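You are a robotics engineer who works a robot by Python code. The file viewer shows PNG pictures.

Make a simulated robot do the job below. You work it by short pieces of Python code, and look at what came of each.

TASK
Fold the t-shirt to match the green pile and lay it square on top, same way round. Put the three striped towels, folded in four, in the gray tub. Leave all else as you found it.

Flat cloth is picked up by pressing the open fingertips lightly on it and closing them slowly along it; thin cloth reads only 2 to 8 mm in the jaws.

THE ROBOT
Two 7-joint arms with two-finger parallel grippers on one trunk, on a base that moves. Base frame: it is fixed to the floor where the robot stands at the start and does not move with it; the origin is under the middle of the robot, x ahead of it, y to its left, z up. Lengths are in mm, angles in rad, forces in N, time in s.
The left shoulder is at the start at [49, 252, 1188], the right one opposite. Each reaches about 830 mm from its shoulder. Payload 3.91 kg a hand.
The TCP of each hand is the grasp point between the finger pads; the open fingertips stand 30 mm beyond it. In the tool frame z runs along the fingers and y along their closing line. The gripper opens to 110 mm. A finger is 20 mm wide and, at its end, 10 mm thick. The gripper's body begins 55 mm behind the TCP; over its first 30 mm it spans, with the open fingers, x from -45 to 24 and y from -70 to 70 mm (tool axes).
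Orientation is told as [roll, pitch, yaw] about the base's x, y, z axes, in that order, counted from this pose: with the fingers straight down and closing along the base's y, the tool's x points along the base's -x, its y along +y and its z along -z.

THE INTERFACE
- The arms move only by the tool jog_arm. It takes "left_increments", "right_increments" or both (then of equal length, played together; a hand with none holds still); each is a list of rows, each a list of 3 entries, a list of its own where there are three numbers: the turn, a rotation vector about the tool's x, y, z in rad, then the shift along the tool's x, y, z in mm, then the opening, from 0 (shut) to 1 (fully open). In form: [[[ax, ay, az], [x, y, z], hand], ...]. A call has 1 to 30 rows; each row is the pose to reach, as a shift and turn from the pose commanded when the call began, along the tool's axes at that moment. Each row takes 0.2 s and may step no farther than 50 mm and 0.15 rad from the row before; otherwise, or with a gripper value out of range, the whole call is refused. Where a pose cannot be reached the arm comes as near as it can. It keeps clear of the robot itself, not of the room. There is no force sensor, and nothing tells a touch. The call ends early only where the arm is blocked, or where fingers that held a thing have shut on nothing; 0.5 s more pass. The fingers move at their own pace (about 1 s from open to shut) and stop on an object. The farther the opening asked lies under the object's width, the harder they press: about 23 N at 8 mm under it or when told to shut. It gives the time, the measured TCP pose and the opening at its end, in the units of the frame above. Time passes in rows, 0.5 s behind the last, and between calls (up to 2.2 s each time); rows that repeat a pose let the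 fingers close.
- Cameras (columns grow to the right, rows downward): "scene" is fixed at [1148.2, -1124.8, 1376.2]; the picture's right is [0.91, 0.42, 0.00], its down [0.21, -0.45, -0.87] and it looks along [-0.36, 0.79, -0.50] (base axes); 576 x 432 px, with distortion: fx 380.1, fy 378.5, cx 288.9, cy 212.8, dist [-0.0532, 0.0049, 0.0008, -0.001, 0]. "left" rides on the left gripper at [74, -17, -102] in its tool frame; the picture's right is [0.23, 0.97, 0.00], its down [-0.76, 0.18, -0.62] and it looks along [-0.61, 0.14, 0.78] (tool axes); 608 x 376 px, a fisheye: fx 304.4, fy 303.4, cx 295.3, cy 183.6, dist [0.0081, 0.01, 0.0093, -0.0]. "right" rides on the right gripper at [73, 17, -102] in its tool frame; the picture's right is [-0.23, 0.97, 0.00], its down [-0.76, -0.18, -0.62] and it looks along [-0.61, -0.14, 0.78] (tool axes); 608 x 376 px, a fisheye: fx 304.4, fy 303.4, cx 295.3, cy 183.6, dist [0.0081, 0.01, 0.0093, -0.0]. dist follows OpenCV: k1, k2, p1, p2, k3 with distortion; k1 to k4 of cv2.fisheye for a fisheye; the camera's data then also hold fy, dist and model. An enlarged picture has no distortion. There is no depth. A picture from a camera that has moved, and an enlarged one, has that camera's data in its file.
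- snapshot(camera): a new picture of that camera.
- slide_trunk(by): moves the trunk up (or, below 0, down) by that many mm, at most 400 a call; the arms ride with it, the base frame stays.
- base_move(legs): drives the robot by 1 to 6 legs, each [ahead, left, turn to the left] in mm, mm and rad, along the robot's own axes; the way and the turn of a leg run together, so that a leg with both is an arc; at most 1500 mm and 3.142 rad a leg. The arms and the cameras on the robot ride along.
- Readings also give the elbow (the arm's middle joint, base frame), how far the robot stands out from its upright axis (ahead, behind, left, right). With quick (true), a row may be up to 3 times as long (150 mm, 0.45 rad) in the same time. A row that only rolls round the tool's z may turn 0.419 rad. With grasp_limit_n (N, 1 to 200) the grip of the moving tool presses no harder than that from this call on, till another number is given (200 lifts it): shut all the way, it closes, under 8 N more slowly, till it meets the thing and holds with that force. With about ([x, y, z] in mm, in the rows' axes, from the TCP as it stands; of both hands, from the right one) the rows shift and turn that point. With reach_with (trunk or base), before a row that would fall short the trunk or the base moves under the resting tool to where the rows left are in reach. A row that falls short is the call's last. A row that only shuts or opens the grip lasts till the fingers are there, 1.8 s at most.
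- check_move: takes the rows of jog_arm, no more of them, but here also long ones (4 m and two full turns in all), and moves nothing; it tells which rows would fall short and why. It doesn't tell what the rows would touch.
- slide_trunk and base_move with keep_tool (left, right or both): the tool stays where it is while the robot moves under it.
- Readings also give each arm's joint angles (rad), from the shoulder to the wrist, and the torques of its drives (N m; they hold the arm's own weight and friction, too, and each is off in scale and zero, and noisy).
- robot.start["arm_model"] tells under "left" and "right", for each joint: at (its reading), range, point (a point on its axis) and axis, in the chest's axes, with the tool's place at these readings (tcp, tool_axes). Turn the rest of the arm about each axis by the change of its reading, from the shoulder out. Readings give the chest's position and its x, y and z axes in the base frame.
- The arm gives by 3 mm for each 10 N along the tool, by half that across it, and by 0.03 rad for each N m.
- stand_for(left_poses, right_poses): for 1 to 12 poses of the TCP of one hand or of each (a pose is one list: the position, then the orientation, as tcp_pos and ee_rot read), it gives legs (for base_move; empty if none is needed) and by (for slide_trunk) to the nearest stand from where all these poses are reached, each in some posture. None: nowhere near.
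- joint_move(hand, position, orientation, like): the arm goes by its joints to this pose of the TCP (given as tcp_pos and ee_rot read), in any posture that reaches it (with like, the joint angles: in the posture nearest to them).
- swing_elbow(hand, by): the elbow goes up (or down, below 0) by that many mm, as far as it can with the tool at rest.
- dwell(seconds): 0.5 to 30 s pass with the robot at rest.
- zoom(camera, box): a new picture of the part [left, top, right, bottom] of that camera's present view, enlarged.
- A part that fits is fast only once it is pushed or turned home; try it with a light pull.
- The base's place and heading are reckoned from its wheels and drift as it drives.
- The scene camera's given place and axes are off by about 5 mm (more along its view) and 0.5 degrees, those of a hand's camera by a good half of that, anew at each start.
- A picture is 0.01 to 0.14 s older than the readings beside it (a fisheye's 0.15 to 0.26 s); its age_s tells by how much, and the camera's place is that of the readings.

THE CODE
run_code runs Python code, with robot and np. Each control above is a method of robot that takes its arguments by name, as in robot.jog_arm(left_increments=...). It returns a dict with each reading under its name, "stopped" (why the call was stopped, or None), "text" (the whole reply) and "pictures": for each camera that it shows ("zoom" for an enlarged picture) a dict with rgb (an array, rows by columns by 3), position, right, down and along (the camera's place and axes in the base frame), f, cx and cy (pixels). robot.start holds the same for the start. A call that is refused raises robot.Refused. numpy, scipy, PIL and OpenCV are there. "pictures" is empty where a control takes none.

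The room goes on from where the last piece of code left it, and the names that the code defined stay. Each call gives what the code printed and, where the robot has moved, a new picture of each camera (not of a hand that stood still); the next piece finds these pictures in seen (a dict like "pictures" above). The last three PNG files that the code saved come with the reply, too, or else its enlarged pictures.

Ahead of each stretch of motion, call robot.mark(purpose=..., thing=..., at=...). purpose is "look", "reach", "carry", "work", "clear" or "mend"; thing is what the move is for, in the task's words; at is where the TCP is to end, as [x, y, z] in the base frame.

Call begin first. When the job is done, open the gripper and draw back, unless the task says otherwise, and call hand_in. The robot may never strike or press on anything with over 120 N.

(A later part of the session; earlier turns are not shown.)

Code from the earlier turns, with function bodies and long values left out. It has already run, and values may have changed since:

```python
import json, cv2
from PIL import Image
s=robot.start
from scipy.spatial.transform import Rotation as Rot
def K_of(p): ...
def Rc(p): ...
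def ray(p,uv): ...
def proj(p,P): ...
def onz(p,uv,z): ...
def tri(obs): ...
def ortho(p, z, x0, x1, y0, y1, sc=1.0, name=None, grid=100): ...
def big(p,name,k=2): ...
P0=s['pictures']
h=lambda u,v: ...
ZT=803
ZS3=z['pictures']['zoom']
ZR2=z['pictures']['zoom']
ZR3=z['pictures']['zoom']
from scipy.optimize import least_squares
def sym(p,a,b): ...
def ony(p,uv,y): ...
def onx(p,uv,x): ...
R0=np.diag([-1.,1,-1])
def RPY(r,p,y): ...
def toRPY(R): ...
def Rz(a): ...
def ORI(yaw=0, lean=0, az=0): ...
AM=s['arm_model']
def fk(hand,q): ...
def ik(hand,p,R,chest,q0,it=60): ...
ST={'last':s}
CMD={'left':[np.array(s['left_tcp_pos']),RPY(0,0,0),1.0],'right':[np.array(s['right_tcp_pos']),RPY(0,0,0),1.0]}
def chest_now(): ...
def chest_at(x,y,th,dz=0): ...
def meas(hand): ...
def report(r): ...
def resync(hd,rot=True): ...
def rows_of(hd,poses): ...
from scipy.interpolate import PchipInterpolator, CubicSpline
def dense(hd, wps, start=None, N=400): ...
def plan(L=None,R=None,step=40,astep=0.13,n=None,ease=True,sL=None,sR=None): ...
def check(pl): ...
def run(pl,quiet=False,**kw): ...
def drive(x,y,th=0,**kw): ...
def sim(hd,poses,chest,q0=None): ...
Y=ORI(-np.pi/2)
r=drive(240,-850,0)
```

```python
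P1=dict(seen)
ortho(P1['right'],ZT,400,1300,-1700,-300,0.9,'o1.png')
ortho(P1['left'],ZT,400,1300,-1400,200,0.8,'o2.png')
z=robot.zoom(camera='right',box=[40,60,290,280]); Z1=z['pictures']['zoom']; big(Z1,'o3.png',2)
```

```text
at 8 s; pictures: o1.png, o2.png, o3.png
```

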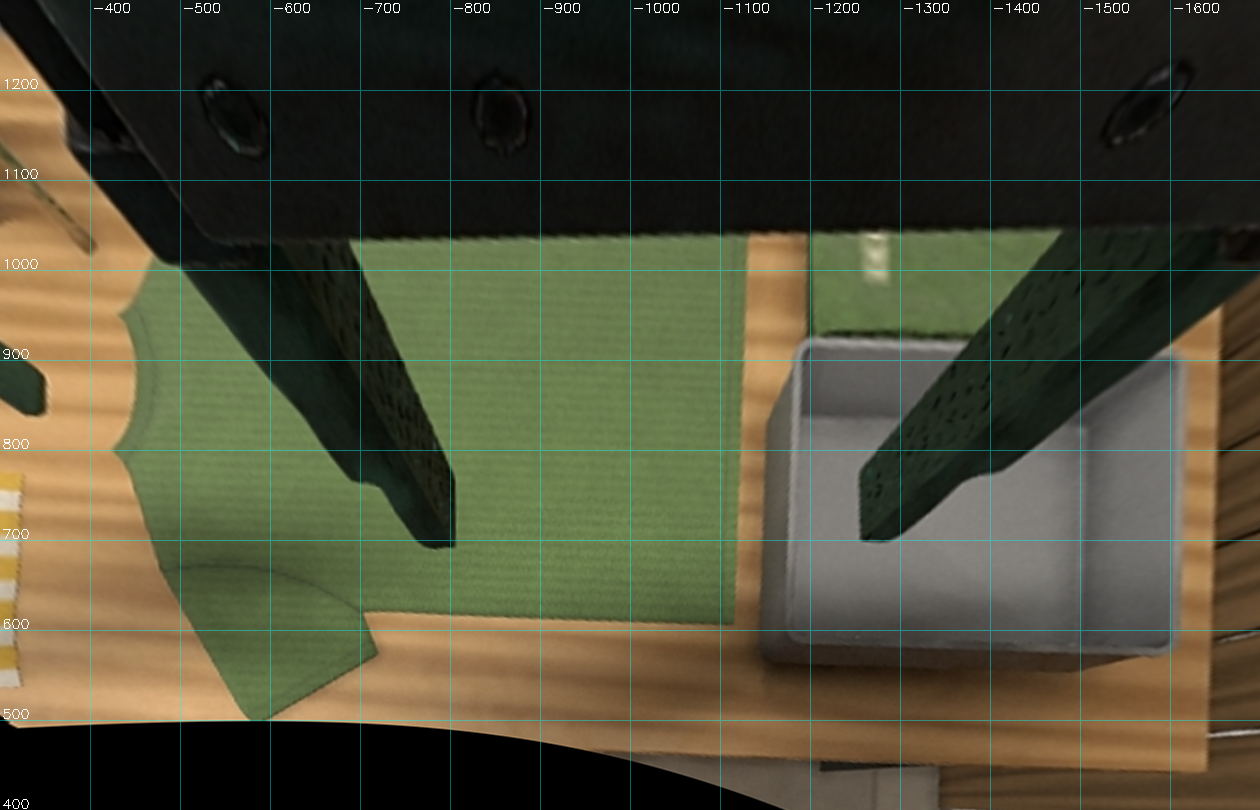

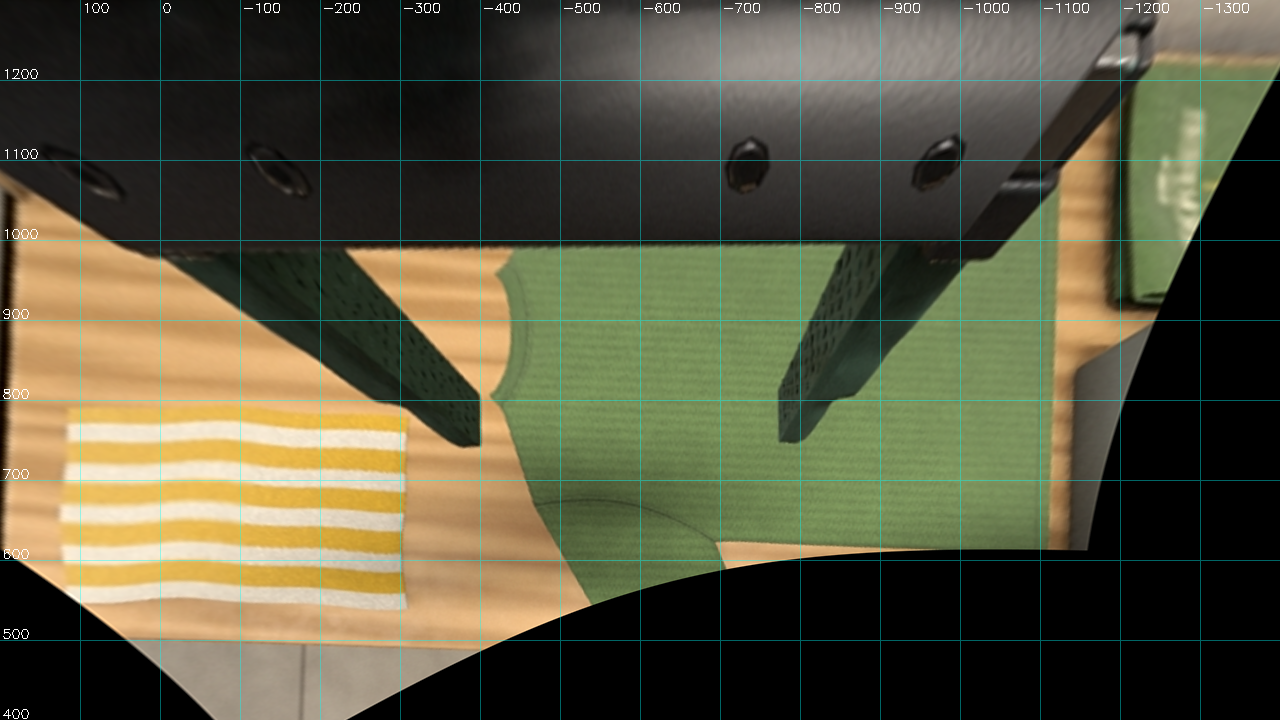

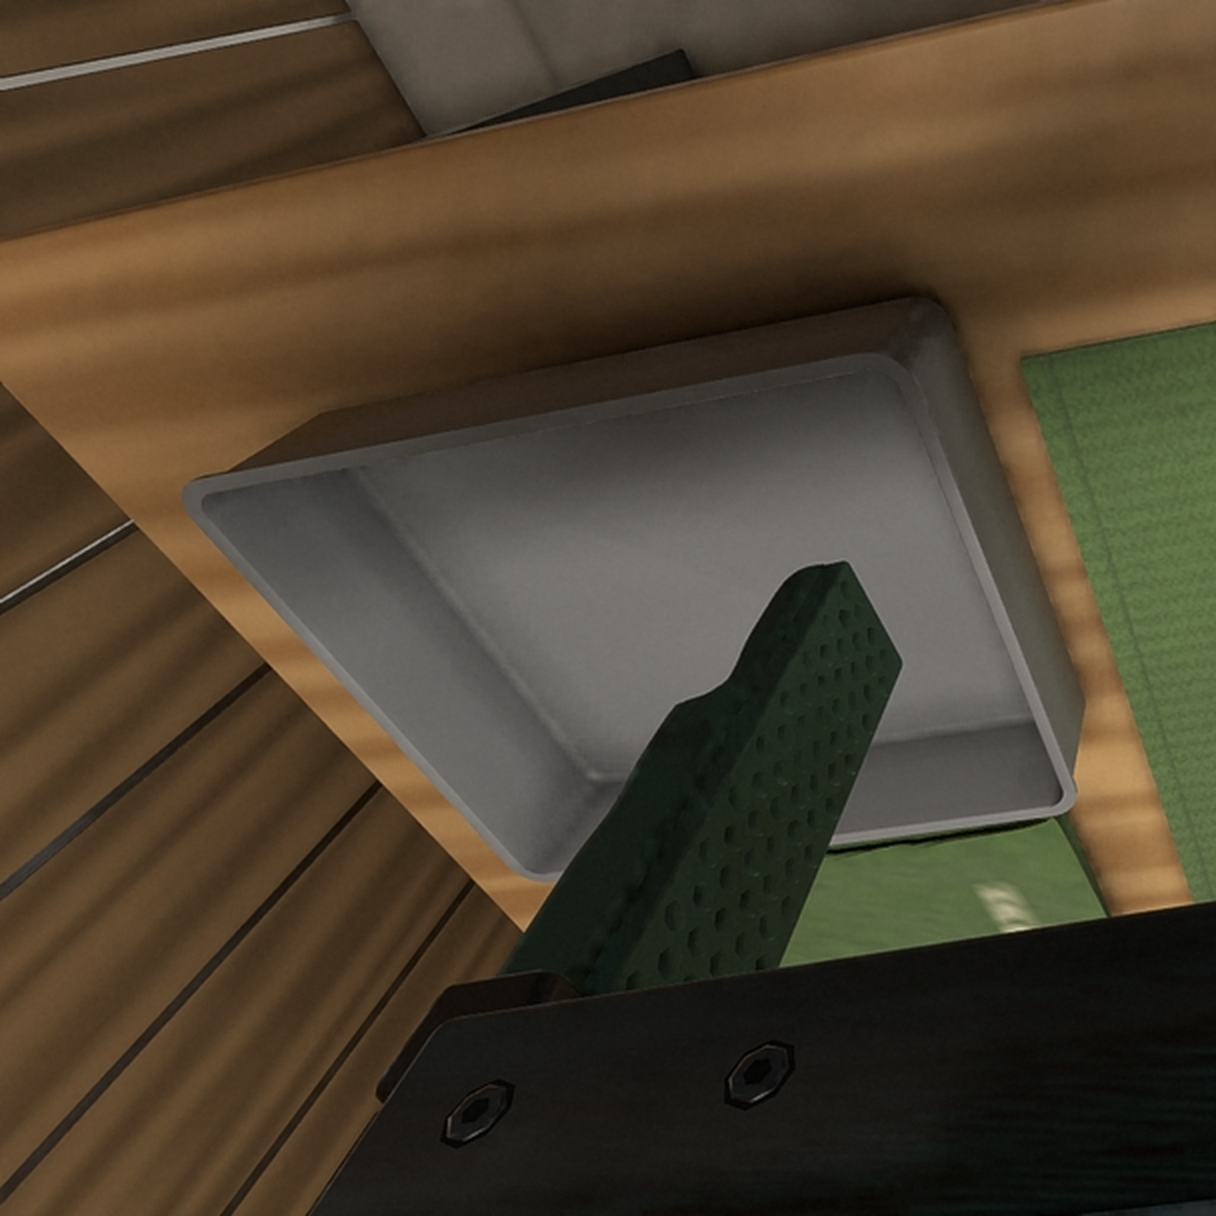

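```python
def cam_at(hd,p,R):
    c=dict(P0[hd]); p0=np.array(s[hd+'_tcp_pos']); Rr=RPY(*s[hd+'_ee_rot']); T=R@Rr.T
    c['position']=T@(c['position']-p0)+p
    for k in('right','down','along'): c[k]=T@c[k]
    return c
pile=[[900,-1180,825],[1190,-1180,825],[1190,-1540,825],[900,-1540,825]]
pR=np.array([720,-1110,1180]);RR=ORI(-1.35,0.2,-1.2)
print(proj(cam_at('right',pR,RR),pile).round())
pl=plan(L=[([590,-590,1000],ORI(-np.pi/2),0.33)],R=[(pR,RR,0.33)])
print(len(pl['left'])); c=check(pl)
print(sim('left',pl['left'],chest_now()),sim('right',pl['right'],chest_now()))
```

```text
[[394.  32.]
 [528.  51.]
 [467. 176.]
 [363. 183.]]
14
every row is in reach
(np.float64(0.3), np.float64(0.17), array([ 2.02474112,  1.08420066, -1.65564339,  2.34272511,  1.59061988,
       -1.53526751, -0.32282722])) (np.float64(0.3), np.float64(0.25), array([ 2.56104473,  0.78115027, -1.86140023,  1.76234136, -1.29084056,
        1.75515952, -0.87090106]))
at 8 s; pictures: scene
```

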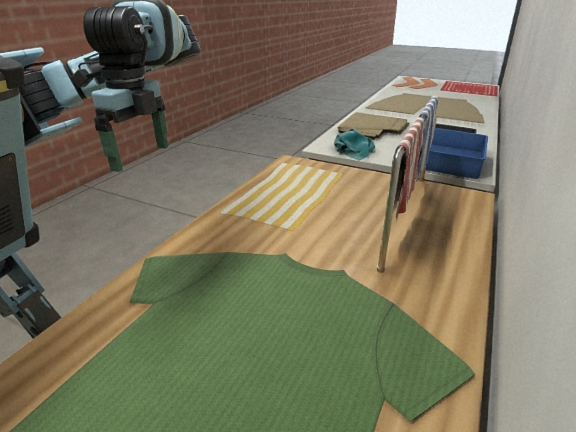

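```python
pR=np.array([690,-1100,1170]);RR=ORI(-1.52,0.25,-1.5)
print(proj(cam_at('right',pR,RR),pile).round())
pl=plan(L=[([570,-590,980],ORI(-np.pi/2),0.33)],R=[(pR,RR,0.33)])
robot.mark(purpose='reach',thing='t-shirt',at=pR.tolist())
r=run(pl)
P2=r['pictures']
ortho(P2['right'],825,800,1300,-1650,-1050,2,'o1.png',grid=50)
z=robot.zoom(camera='right',box=[370,0,590,220]); Z2=z['pictures']['zoom']; big(Z2,'o2.png',2)
```

```text
[[428.  10.]
 [566.  13.]
 [513. 147.]
 [410. 162.]]
left [ 567.7 -590.7  979.4] rpy [0.002, -0.002, -1.562] w 36.0 | off [-2.3 -0.7 -0.6] [-0.002 -0.002  0.009] q [ 2.01  1.11 -1.71  2.42  1.53 -1.49 -0.26]
right [  687.7 -1101.2  1169.7] rpy [-0.002, -0.253, -1.524] w 36.0 | off [-2.3 -1.2 -0.3] [-0.003  0.007 -0.005] q [ 2.6   0.77 -1.9   1.86 -1.24  1.79 -0.61]
t 11.0 base [240.0, -842.8, 0.009] chest [268.5, -841.7, 1194.2] pitch 0.372
Traceback (most recent call last):
  File "code10", line 7, in <module>
    ortho(P2['right'],825,800,1300,-1650,-1050,2,'o1.png',grid=50)
          ~~^^^^^^^^^
KeyError: 'right'
at 11 s; pictures: scene, right, left
```

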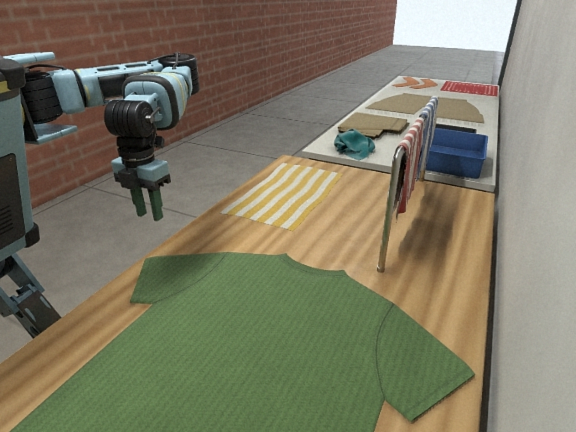

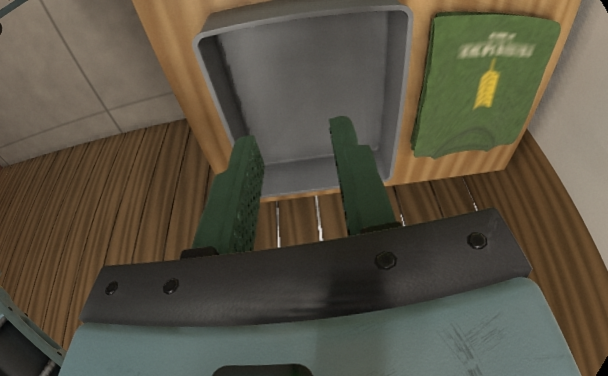

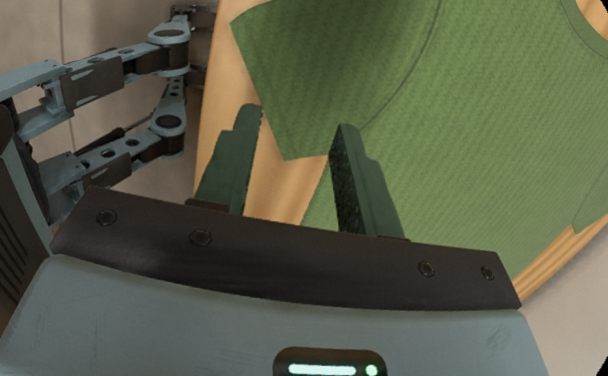

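```python
P2=dict(seen)
ortho(P2['right'],825,800,1300,-1650,-1050,2,'o1.png',grid=50)
z=robot.zoom(camera='right',box=[390,0,580,190]); Z2=z['pictures']['zoom']; big(Z2,'o2.png',2)
z=robot.zoom(camera='right',box=[400,90,490,180]); Z2b=z['pictures']['zoom']; big(Z2b,'o3.png',2)
```

```text
at 11 s; pictures: o1.png, o2.png, o3.png
```

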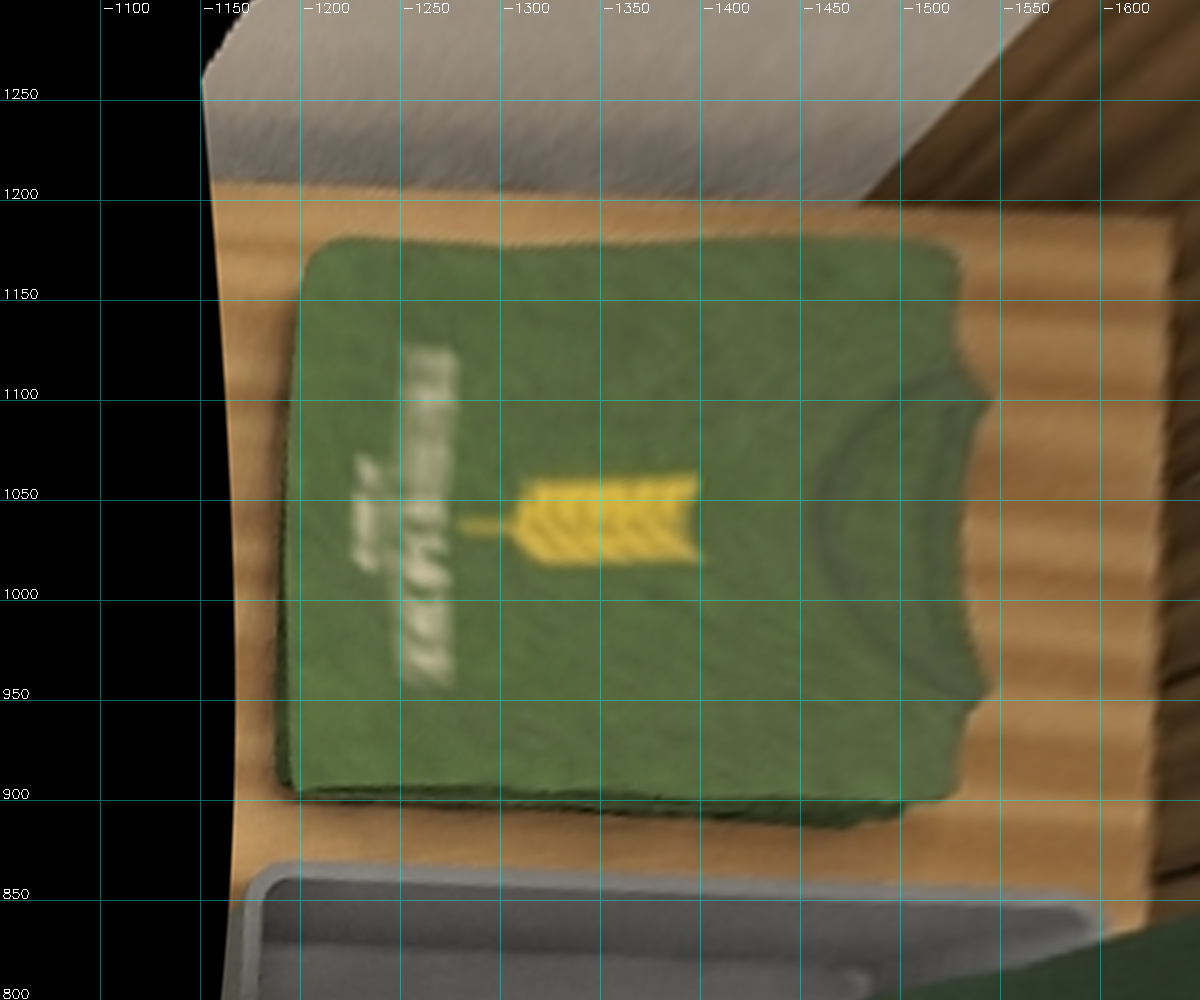

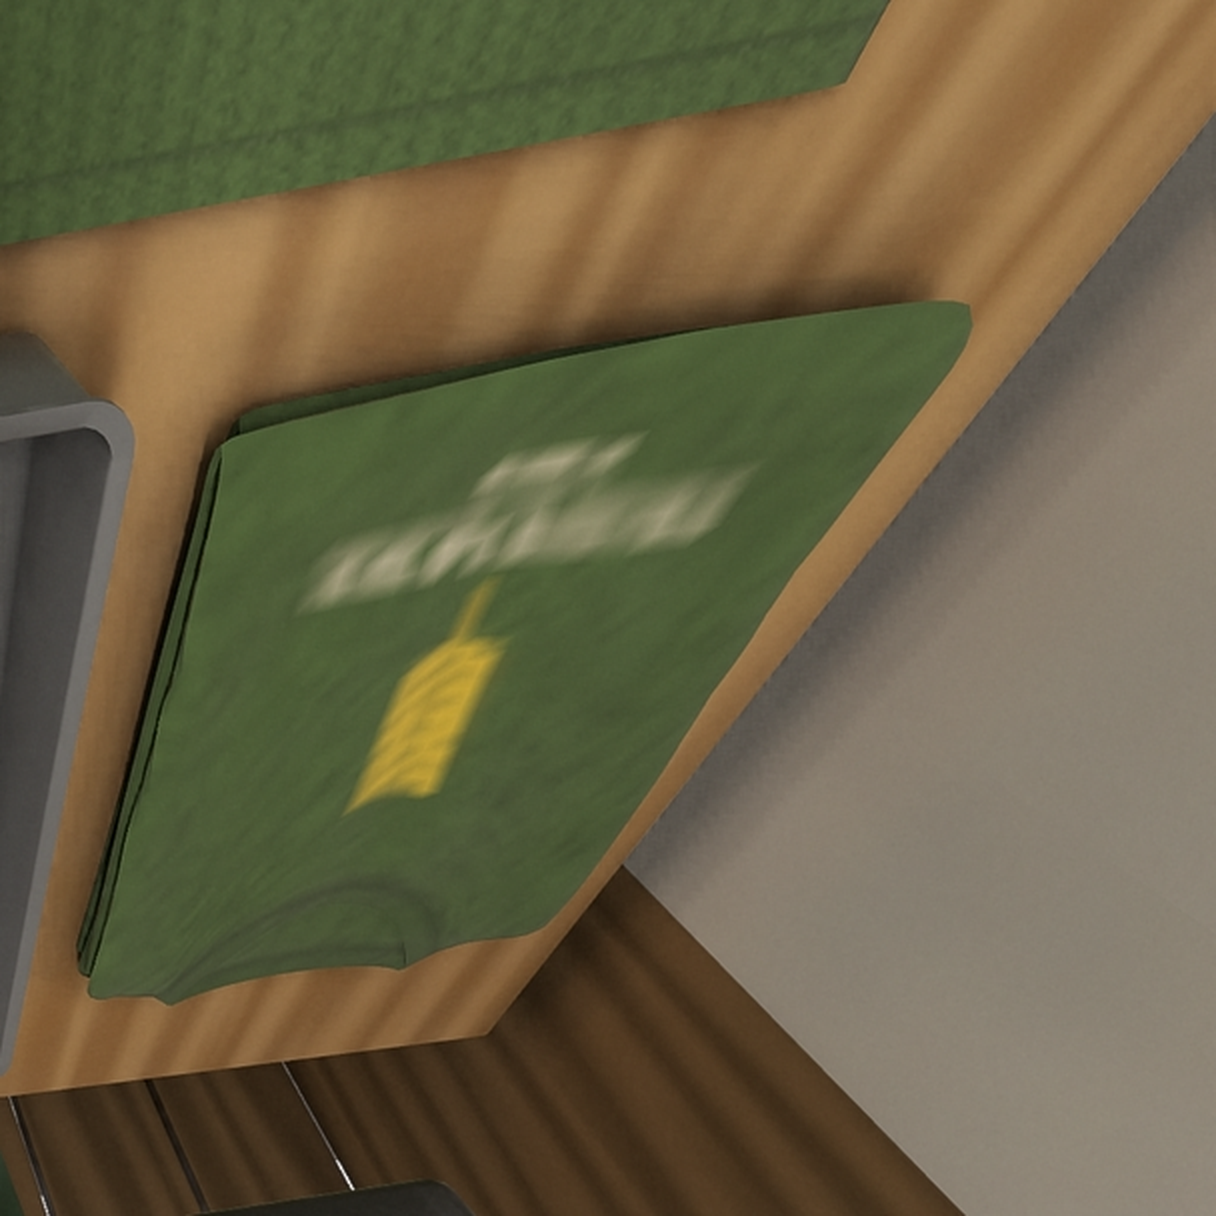

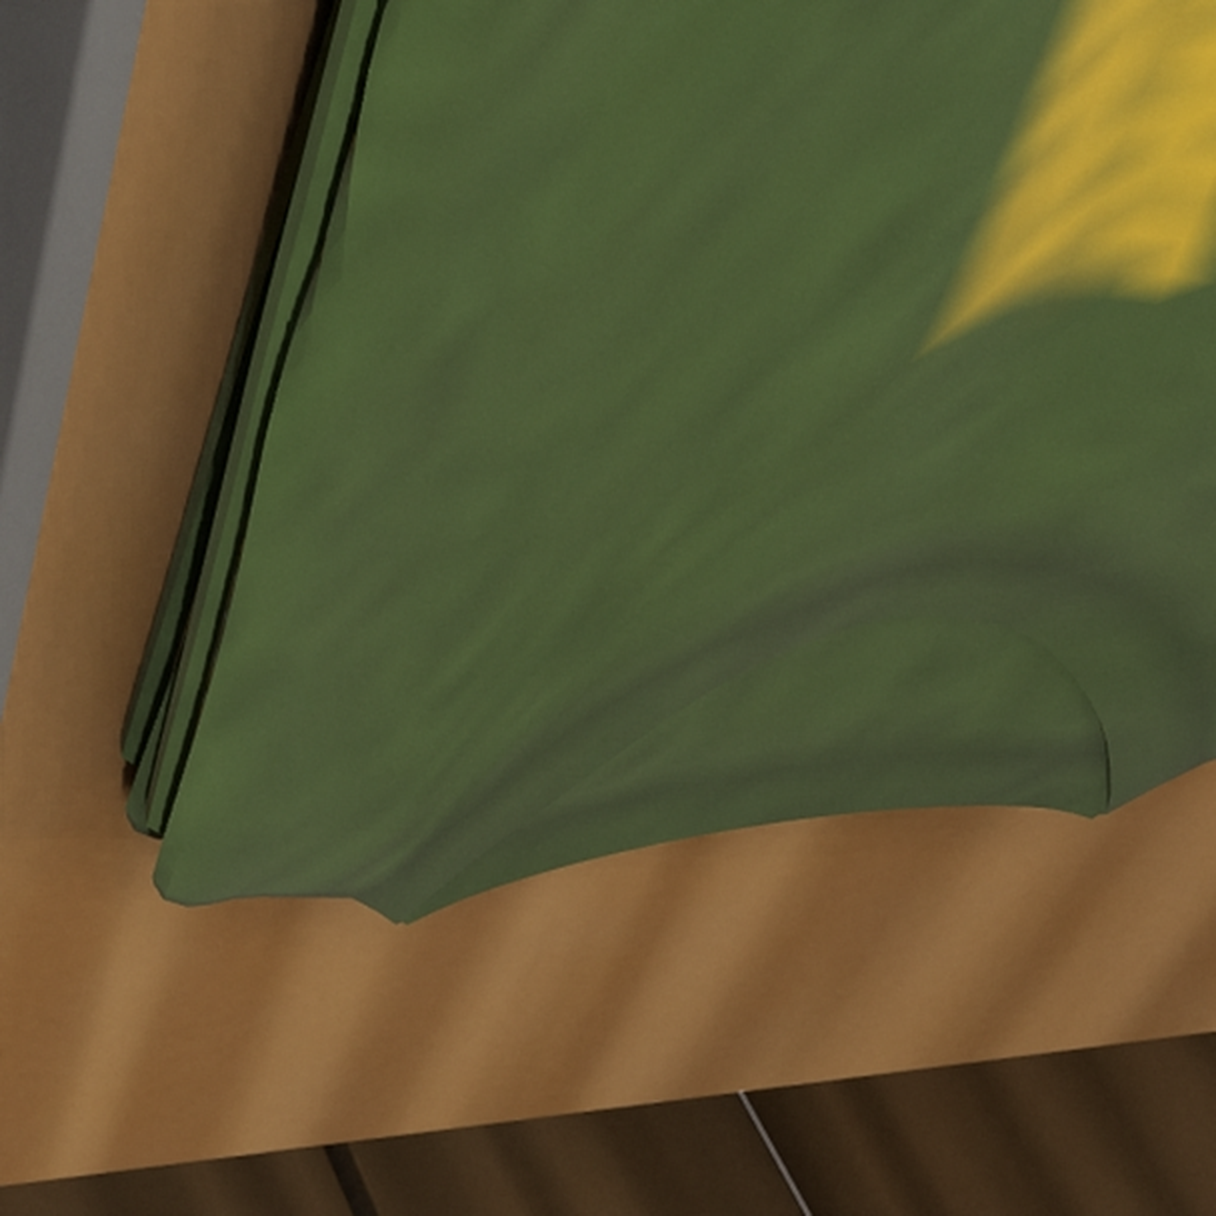

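```python
rows=[]
for zz in (815,830,845):
    ims=[ortho(p,zz,850,1250,-1600,-1150,1.0,grid=50) for p in (Z2,P1['right'],P1['left'])]
    rows.append(np.hstack(ims))
Image.fromarray(np.vstack(rows)).save('o1.png')
print(tri([(Z2,h(222,444)),(Z1,h(1053,818))]))
print(tri([(Z2,h(298,612)),(Z1,h(1008,880))]))
print(tri([(Z2,h(345,814)),(ZR2,(384,262))]))
print(tri([(Z2,h(170,1004)),(ZR2,(347,301))]))
print('hem far corner',onz(Z2,h(846,82),804))
print('table corner',onz(Z2,h(487,1034),803))
print('tub rim',tri([(Z2,h(120,412)),(Z1,h(1072,808))]))
ortho(P2['left'],ZT,450,850,-850,-450,2.4,'o2.png',grid=50)
```

```text
(array([  899.8, -1191.8,   836. ]), [array([ 0.3, -2.5]), array([-1. ,  0.5])])
(array([  925.1, -1235.2,   869.5]), [array([ -2. , -15.6]), array([-7.1,  5.8])])
(array([ 1024.1, -1391.7,   834.3]), [array([12.2, -4.7]), array([-11.,  -6.])])
(array([  936.9, -1361.9,   918.2]), [array([ 55.2, -53. ]), array([-105.2,    5.5])])
hem far corner [[ 1098.22533858 -1134.50389011   804.        ]]
table corner [[ 1218.91875987 -1668.42731717   803.        ]]
tub rim (array([  834.8, -1148. ,   898.8]), [array([ 0.2, -1.3]), array([-0.5,  0.3])])
at 11 s; pictures: o1.png, o2.png
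```

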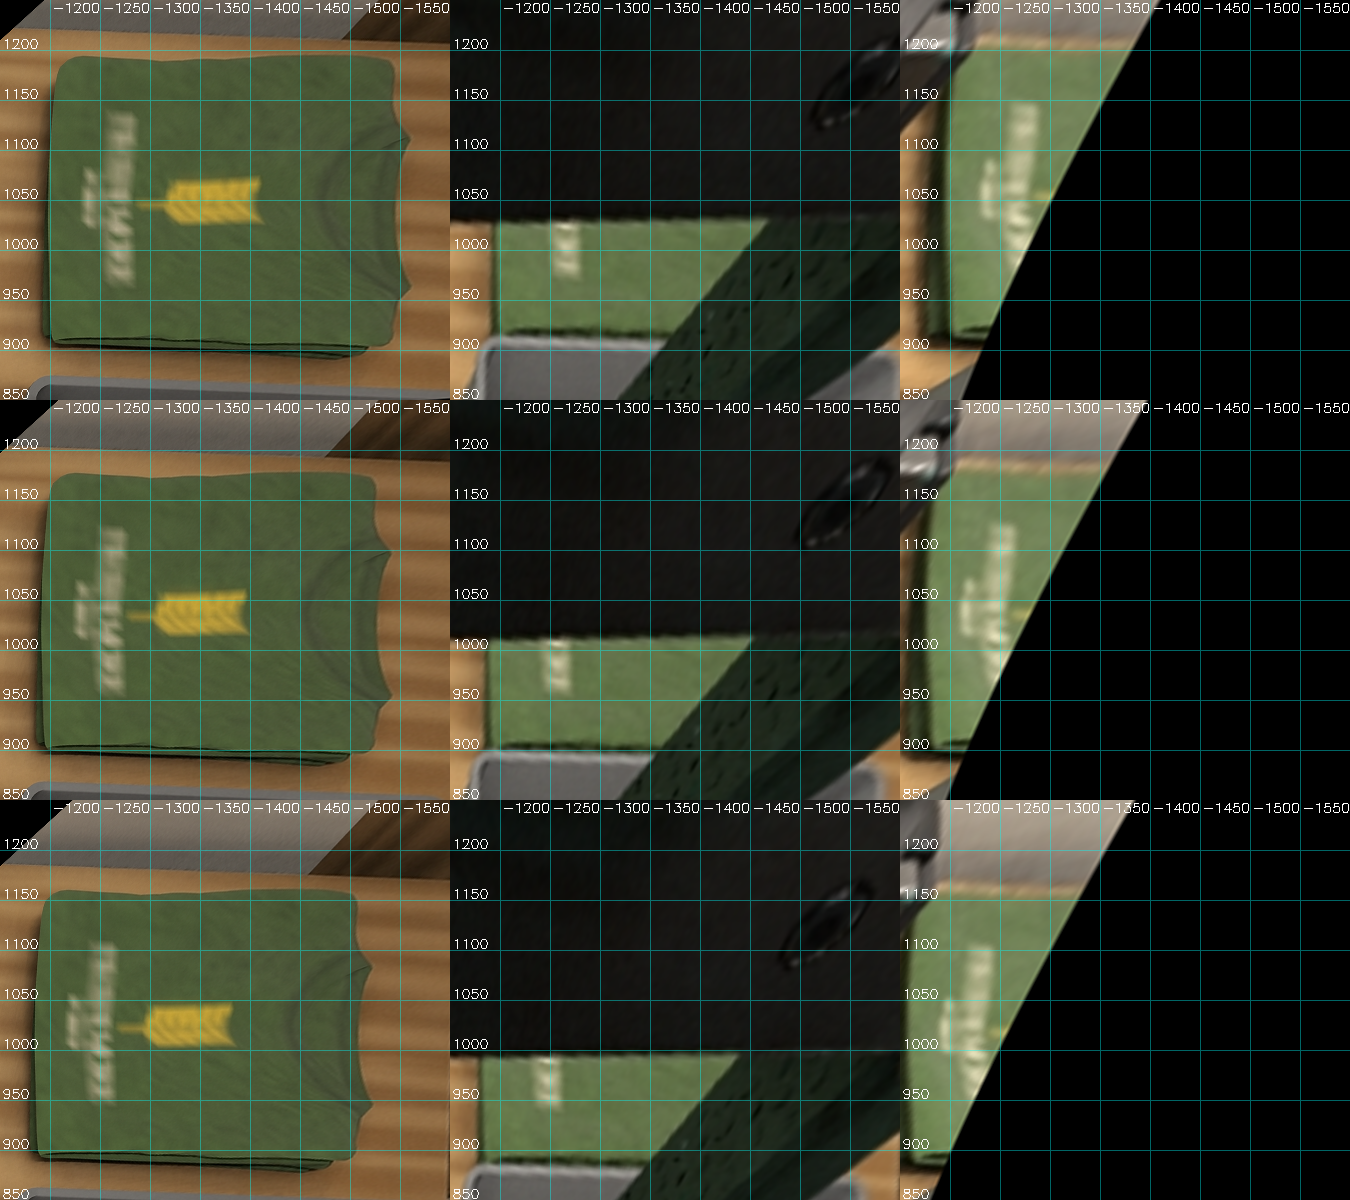

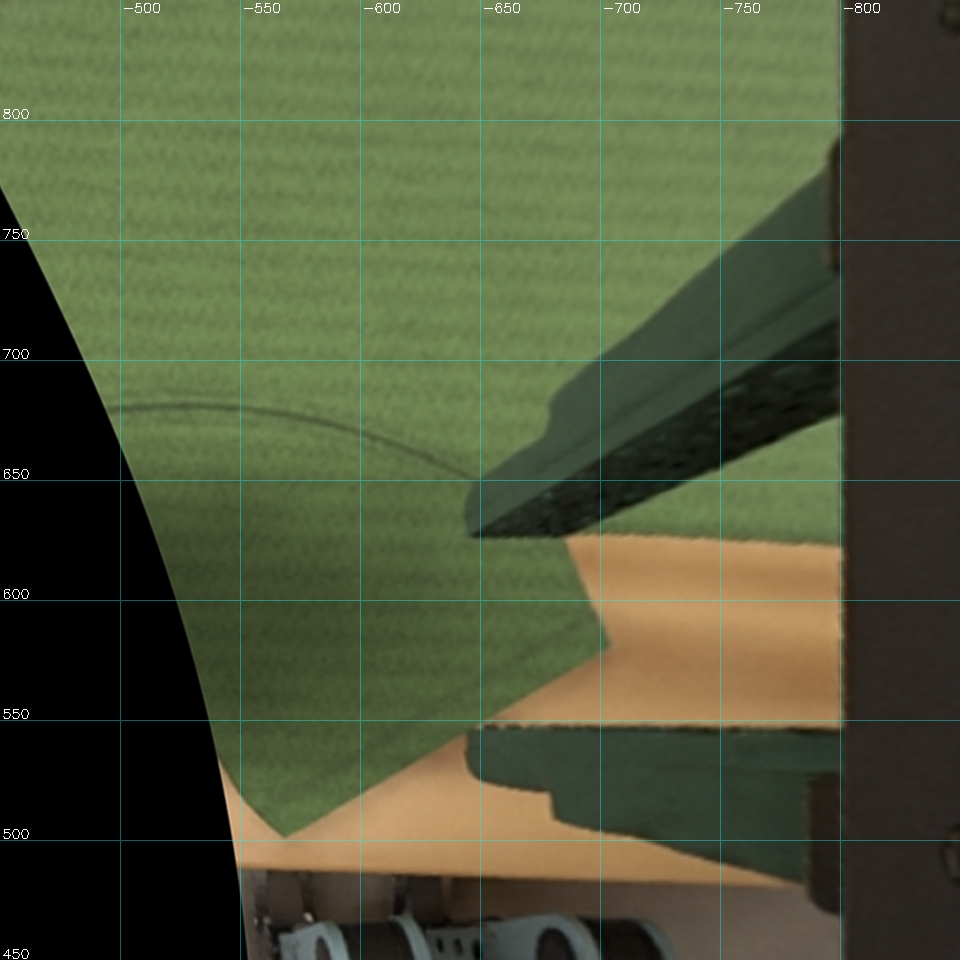

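```python
def pose6(p,R): return list(map(float,p))+toRPY(R).tolist()
def sf(L=None,R=None):
    kw={}
    if L: kw['left_poses']=[pose6(*a) for a in L]
    if R: kw['right_poses']=[pose6(*a) for a in R]
    r=robot.stand_for(**kw); b=list(ST['last']['robot x, y, heading'])
    if r['legs'] is None: return None
    for a,l,t in r['legs']:
        d=Rz(b[2])@[a,l,0]; b=[b[0]+d[0],b[1]+d[1],b[2]+t]
    return np.round(b,2).tolist(),r['by']
print('far side')
for ln in(0.5,0.6,0.7):
    print(ln,sf([([1210,-610,828],ORI(0,ln,0))],[([1065,-1105,828],ORI(0,0.4,0))]))
print('pile')
for lnL,azL in((0,0),(0.4,0),(0.7,0),(0.4,-0.7),(0.7,-0.7),(0.7,-1.57)):
  for lnR in(0,0.3):
    print(lnL,azL,lnR,sf([([1135,-1510,862],ORI(azL,lnL,azL))],[([940,-1510,865],ORI(azL,lnR,azL))]))
print('swap')
for ln in(0,0.4,0.7):
    print(ln,sf([([940,-1510,862],ORI(0,0.,0))],[([1135,-1510,865],ORI(0,ln,0))]))
print('single')
for y in(-1300,-1400,-1510):
  print(y,sf([([1135,y,862],ORI(0,0,0))]),sf(None,[([1135,y,862],ORI(0,0,0))]),sf(None,[([1040,y,862],ORI(0,0,0))]))
```

```text
far side
0.5 ([464.99, -840.78, -0.25], 0.0)
0.6 ([464.99, -840.78, -0.25], 0.0)
0.7 ([464.99, -840.78, -0.25], 0.0)
pile
0 0 0 None
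0 0 0.3 None
0.4 0 0 None
0.4 0 0.3 None
0.7 0 0 None
0.7 0 0.3 None
0.4 -0.7 0 None
0.4 -0.7 0.3 None
0.7 -0.7 0 None
0.7 -0.7 0.3 None
0.7 -1.57 0 None
0.7 -1.57 0.3 None
swap
0 None
0.4 None
0.7 None
single
-1300 ([319.05, -1292.11, -1.04], 0.0) ([465.67, -915.77, 0.27], 0.0) ([465.67, -915.77, 0.27], 0.0)
-1400 None ([392.69, -1141.44, 0.53], 0.0) ([392.02, -1066.44, 0.53], 0.0)
-1510 None ([394.04, -1291.43, 0.53], 0.0) ([393.37, -1216.43, 0.53], 0.0)
at 11 s; pictures: scene
```

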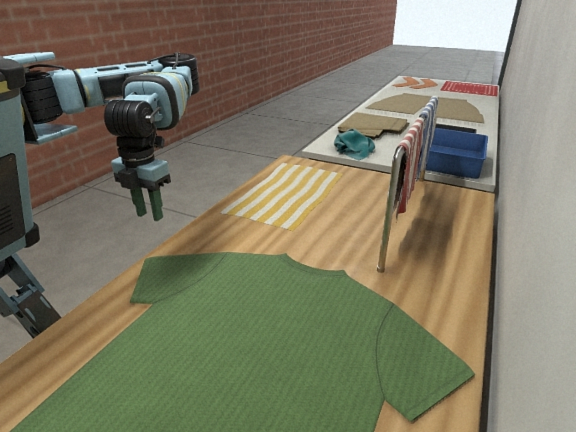

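```python
z=robot.zoom(camera='left',box=[20,0,240,220]); Z3=z['pictures']['zoom']; big(Z3,'o1.png',2)
for y in(-1250,-1350,-1420,-1470,-1510):
  for ln,az in((0.4,-0.6),(0.7,-0.6),(0.9,-0.6),(0.7,0)):
    print(y,ln,az,sf([([1130,y,865],ORI(az,ln,az))],[([950,y,865],ORI(az,0.2,az))]),'| left alone',sf([([1130,y,865],ORI(az,ln,az))]))
print('right far, left near')
for y in(-1250,-1350,-1420,-1470,-1510):
  for ln,az in((0.4,-0.6),(0.7,-0.6),(0.7,-1.2),(0.7,0)):
    print(y,ln,az,sf([([950,y,865],ORI(-0.9,0.6,-0.9))],[([1130,y,865],ORI(az,ln,az))]))
```

```text
-1250 0.4 -0.6 ([467.69, -1140.76, -0.25], 0.0) | left alone ([394.04, -1291.43, -0.52], 0.0)
-1250 0.7 -0.6 ([467.69, -1140.76, -0.25], 0.0) | left alone ([394.04, -1291.43, -0.52], 0.0)
-1250 0.9 -0.6 ([467.69, -1140.76, -0.25], 0.0) | left alone ([393.37, -1216.43, -0.52], 0.0)
-1250 0.7 0 ([467.69, -1140.76, -0.25], 0.0) | left alone ([394.04, -1291.43, -0.52], 0.0)
-1350 0.4 -0.6 None | left alone ([319.05, -1292.11, -1.04], 0.0)
-1350 0.7 -0.6 ([394.04, -1291.43, -0.25], 0.0) | left alone ([319.05, -1292.11, -1.04], 0.0)
-1350 0.9 -0.6 ([467.69, -1140.76, -0.25], 0.0) | left alone ([394.04, -1291.43, -0.52], 0.0)
-1350 0.7 0 ([394.04, -1291.43, -0.25], 0.0) | left alone ([319.05, -1292.11, -1.04], 0.0)
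-1420 0.4 -0.6 None | left alone ([319.05, -1292.11, -1.04], 0.0)
-1420 0.7 -0.6 None | left alone ([319.05, -1292.11, -1.04], 0.0)
-1420 0.9 -0.6 ([319.05, -1292.11, -0.25], -200.0) | left alone ([319.05, -1292.11, -1.04], 0.0)
-1420 0.7 0 None | left alone ([319.05, -1292.11, -1.04], 0.0)
-1470 0.4 -0.6 None | left alone ([319.05, -1292.11, -1.04], 0.0)
-1470 0.7 -0.6 None | left alone ([319.05, -1292.11, -1.04], 0.0)
-1470 0.9 -0.6 None | left alone ([319.05, -1292.11, -1.04], 0.0)
-1470 0.7 0 None | left alone ([244.72, -1367.78, -1.04], -200.0)
-1510 0.4 -0.6 None | left alone ([319.05, -1292.11, -1.04], 0.0)
-1510 0.7 -0.6 None | left alone ([319.05, -1292.11, -1.04], 0.0)
-1510 0.9 -0.6 None | left alone ([244.72, -1367.78, -1.04], -200.0)
-1510 0.7 0 None | left alone ([244.72, -1367.78, -1.56], -200.0)
right far, left near
-1250 0.4 -0.6 ([467.69, -1140.76, 0.01], 0.0)
-1250 0.7 -0.6 ([467.02, -1065.77, 0.01], 0.0)
-1250 0.7 -1.2 None
-1250 0.7 0 ([467.69, -1140.76, 0.01], 0.0)
-1350 0.4 -0.6 ([468.37, -1215.76, 0.01], 0.0)
-1350 0.7 -0.6 ([468.37, -1215.76, 0.01], 0.0)
-1350 0.7 -1.2 None
-1350 0.7 0 ([468.37, -1215.76, 0.01], 0.0)
-1420 0.4 -0.6 ([468.37, -1215.76, 0.01], 0.0)
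-1420 0.7 -0.6 ([468.37, -1215.76, 0.01], 0.0)
-1420 0.7 -1.2 None
-1420 0.7 0 ([468.37, -1215.76, 0.01], 0.0)
-1470 0.4 -0.6 None
-1470 0.7 -0.6 ([394.04, -1291.43, 0.01], -100.0)
-1470 0.7 -1.2 None
-1470 0.7 0 ([394.04, -1291.43, 0.01], -100.0)
-1510 0.4 -0.6 ([394.04, -1291.43, 0.01], -100.0)
-1510 0.7 -0.6 ([394.04, -1291.43, 0.01], -100.0)
-1510 0.7 -1.2 None
-1510 0.7 0 ([394.04, -1291.43, 0.01], -100.0)
at 11 s; pictures: scene, o1.png
```

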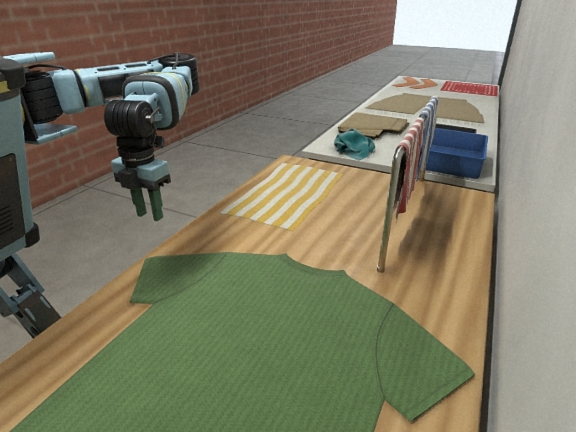

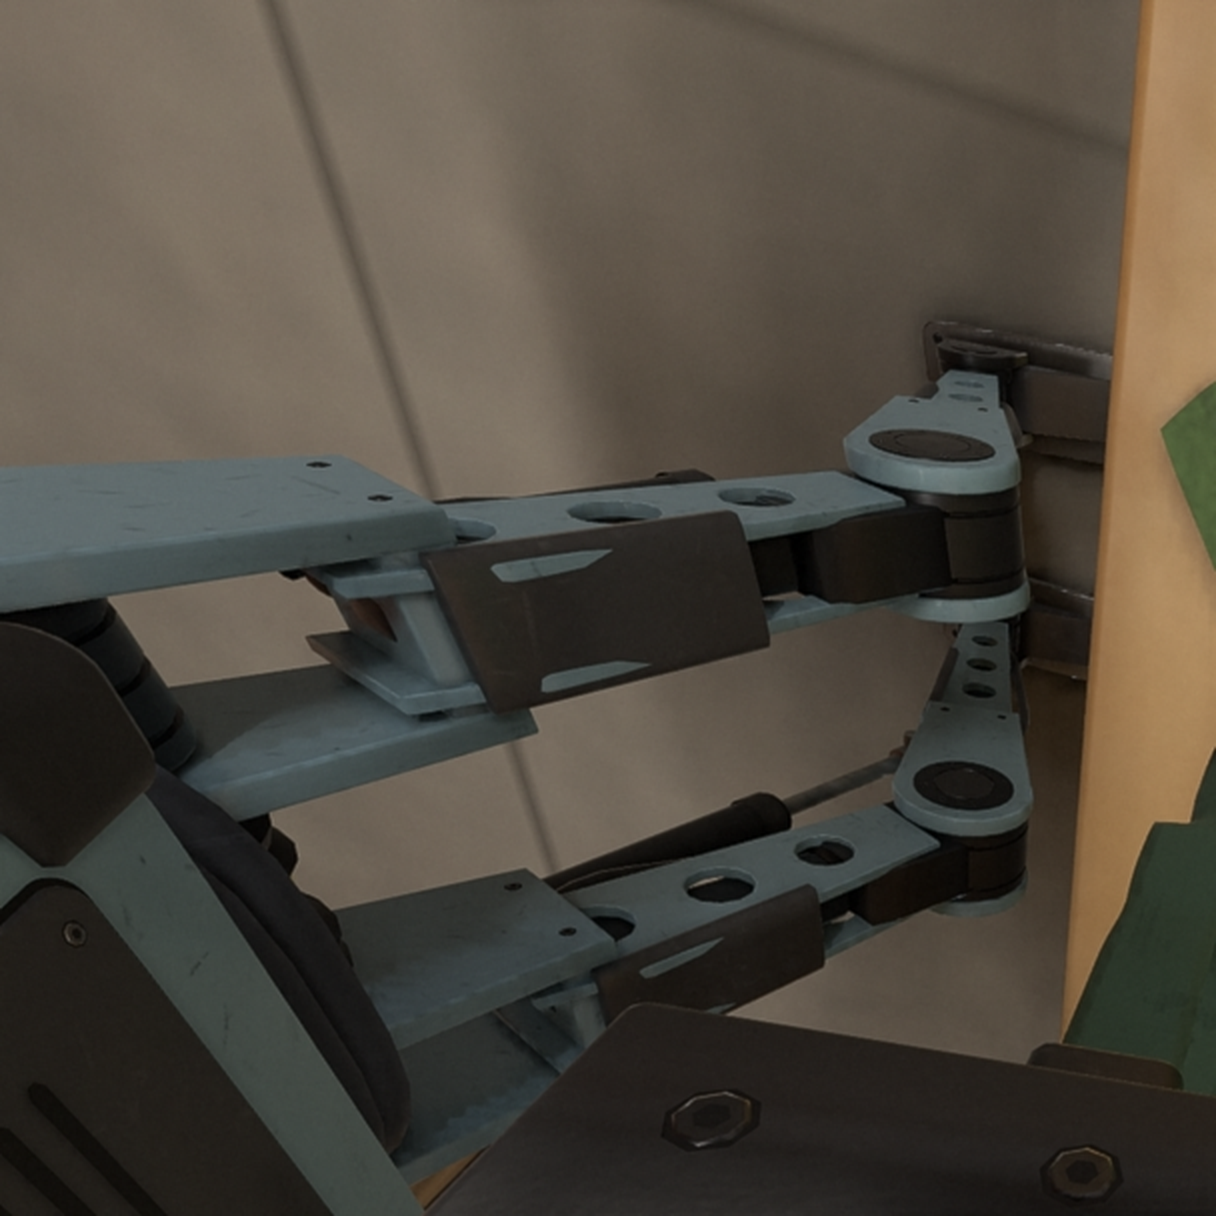

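```python
YS=-np.pi/2-0.033
def TCP(tip,R): return np.array(tip,float)-30*R[:,2]
def TIP(hd):
    p,R=meas(hd); return p+30*R[:,2]
RL=ORI(YS); RR=ORI(YS,0.25,YS)
gL=TCP([536,-583,825],RL); gR=TCP([641,-1100,828],RR)
pl=plan(L=[(gL+[4,0,50],RL),(gL,)],R=[(gR+[5,12,130],RR),(gR,)],step=45)
c=check(pl)
robot.mark(purpose='reach',thing='t-shirt',at=gR.tolist())
r=run(pl)
```

```text
every row is in reach
left [ 534.2 -584.5  854.4] rpy [0.002, 0.005, -1.599] w 36.0 | off [-1.8 -1.5 -0.6] [ 0.005 -0.002  0.005] q [ 1.72  1.1  -1.9   2.41  1.09 -1.31 -0.22]
right [  635.9 -1095.3   856.5] rpy [-0.01, -0.252, -1.601] w 36.0 | off [-5.3 -2.7 -0.6] [-0.002  0.01   0.   ] q [ 2.06  0.74 -2.21  2.06 -1.8   1.29 -0.17]
t 13.2 base [240.0, -842.8, 0.009] chest [268.5, -841.7, 1194.3] pitch 0.372
at 13 s; pictures: scene, right, left
```

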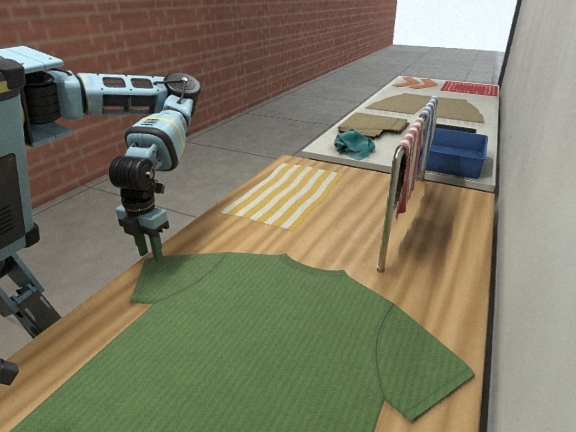

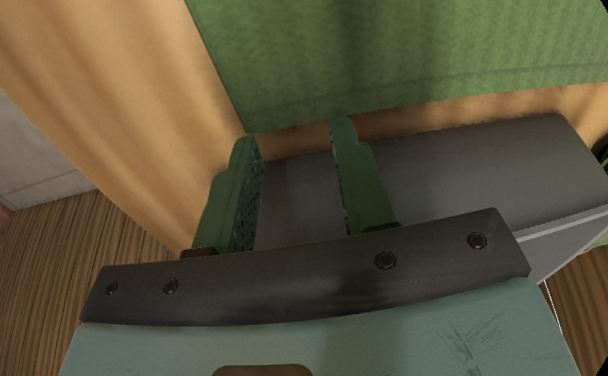

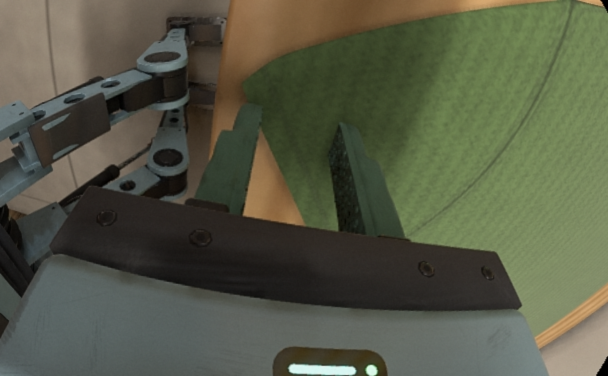

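```python
P3=dict(seen)
def finger_pts(p,R,w,z=30):
    o=[]
    for sg in(-1,1):
        o.append([p+R@np.array([x,sg*(w/2+t),z]) for x,t in((-10,0),(10,0),(10,10),(-10,10))])
    return np.array(o)
def look(hd,pic,z,half=90,sc=4,ctr=None,land=None):
    p,R=meas(hd); w=ST['last'][hd+'_gripper_width']; tp=p+30*R[:,2]
    c=np.round(tp[:2] if ctr is None else ctr); x0,x1,y0,y1=c[0]-half,c[0]+half,c[1]-half,c[1]+half
    im=ortho(pic,z,x0,x1,y0,y1,sc,grid=20).copy()
    for f in finger_pts(p,R,w):
        cv2.polylines(im,[np.int32([[(y1-q[1])*sc,(x1-q[0])*sc] for q in f])],True,(255,0,0),1)
    return im
Image.fromarray(np.hstack([look('left',P3['left'],805),look('right',P3['right'],805)])).save('o1.png')
ims=[]
for hd,box in(('left',[215,70,385,200]),('right',[215,80,385,210])):
    z=robot.zoom(camera=hd,box=box)['pictures']['zoom']; im=z['rgb'].copy(); p,R=meas(hd)
    for f in finger_pts(p,R,36): cv2.polylines(im,[np.int32(proj(z,f).round())],True,(255,0,0),1)
    ims.append(im); P3['z'+hd]=z
Image.fromarray(np.hstack([cv2.resize(i,(800,int(800*i.shape[0]/i.shape[1]))) if k==0 else cv2.resize(i,(800,int(800*ims[0].shape[0]/ims[0].shape[1]))) for k,i in enumerate(ims)])).save('o2.png')
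print(ims[0].shape,ims[1].shape)
print('hem corner',tri([(P3['right'],(246,133)),(P1['right'],(237,95))]))
print('sleeve',tri([(P3['left'],(244,84)),(P2['left'],(231,23))]))
z=robot.zoom(camera='scene',box=[110,210,206,290])['pictures']['zoom']; im=z['rgb'].copy(); p,R=meas('left')
for f in finger_pts(p,R,36): cv2.polylines(im,[np.int32(proj(z,f).round())],True,(255,0,0),1)
Image.fromarray(im).save('o3.png')
```

```text
(608, 608, 3) (608, 608, 3)
hem corner (array([  605.2, -1109.5,   809.9]), [array([0.9, 0.8]), array([ 0.2, -0.3])])
sleeve (array([ 503.1, -567.7,  806.2]), [array([ 0.7, -0.1]), array([-0.4,  0.1])])
at 13 s; pictures: o1.png, o2.png, o3.png
```

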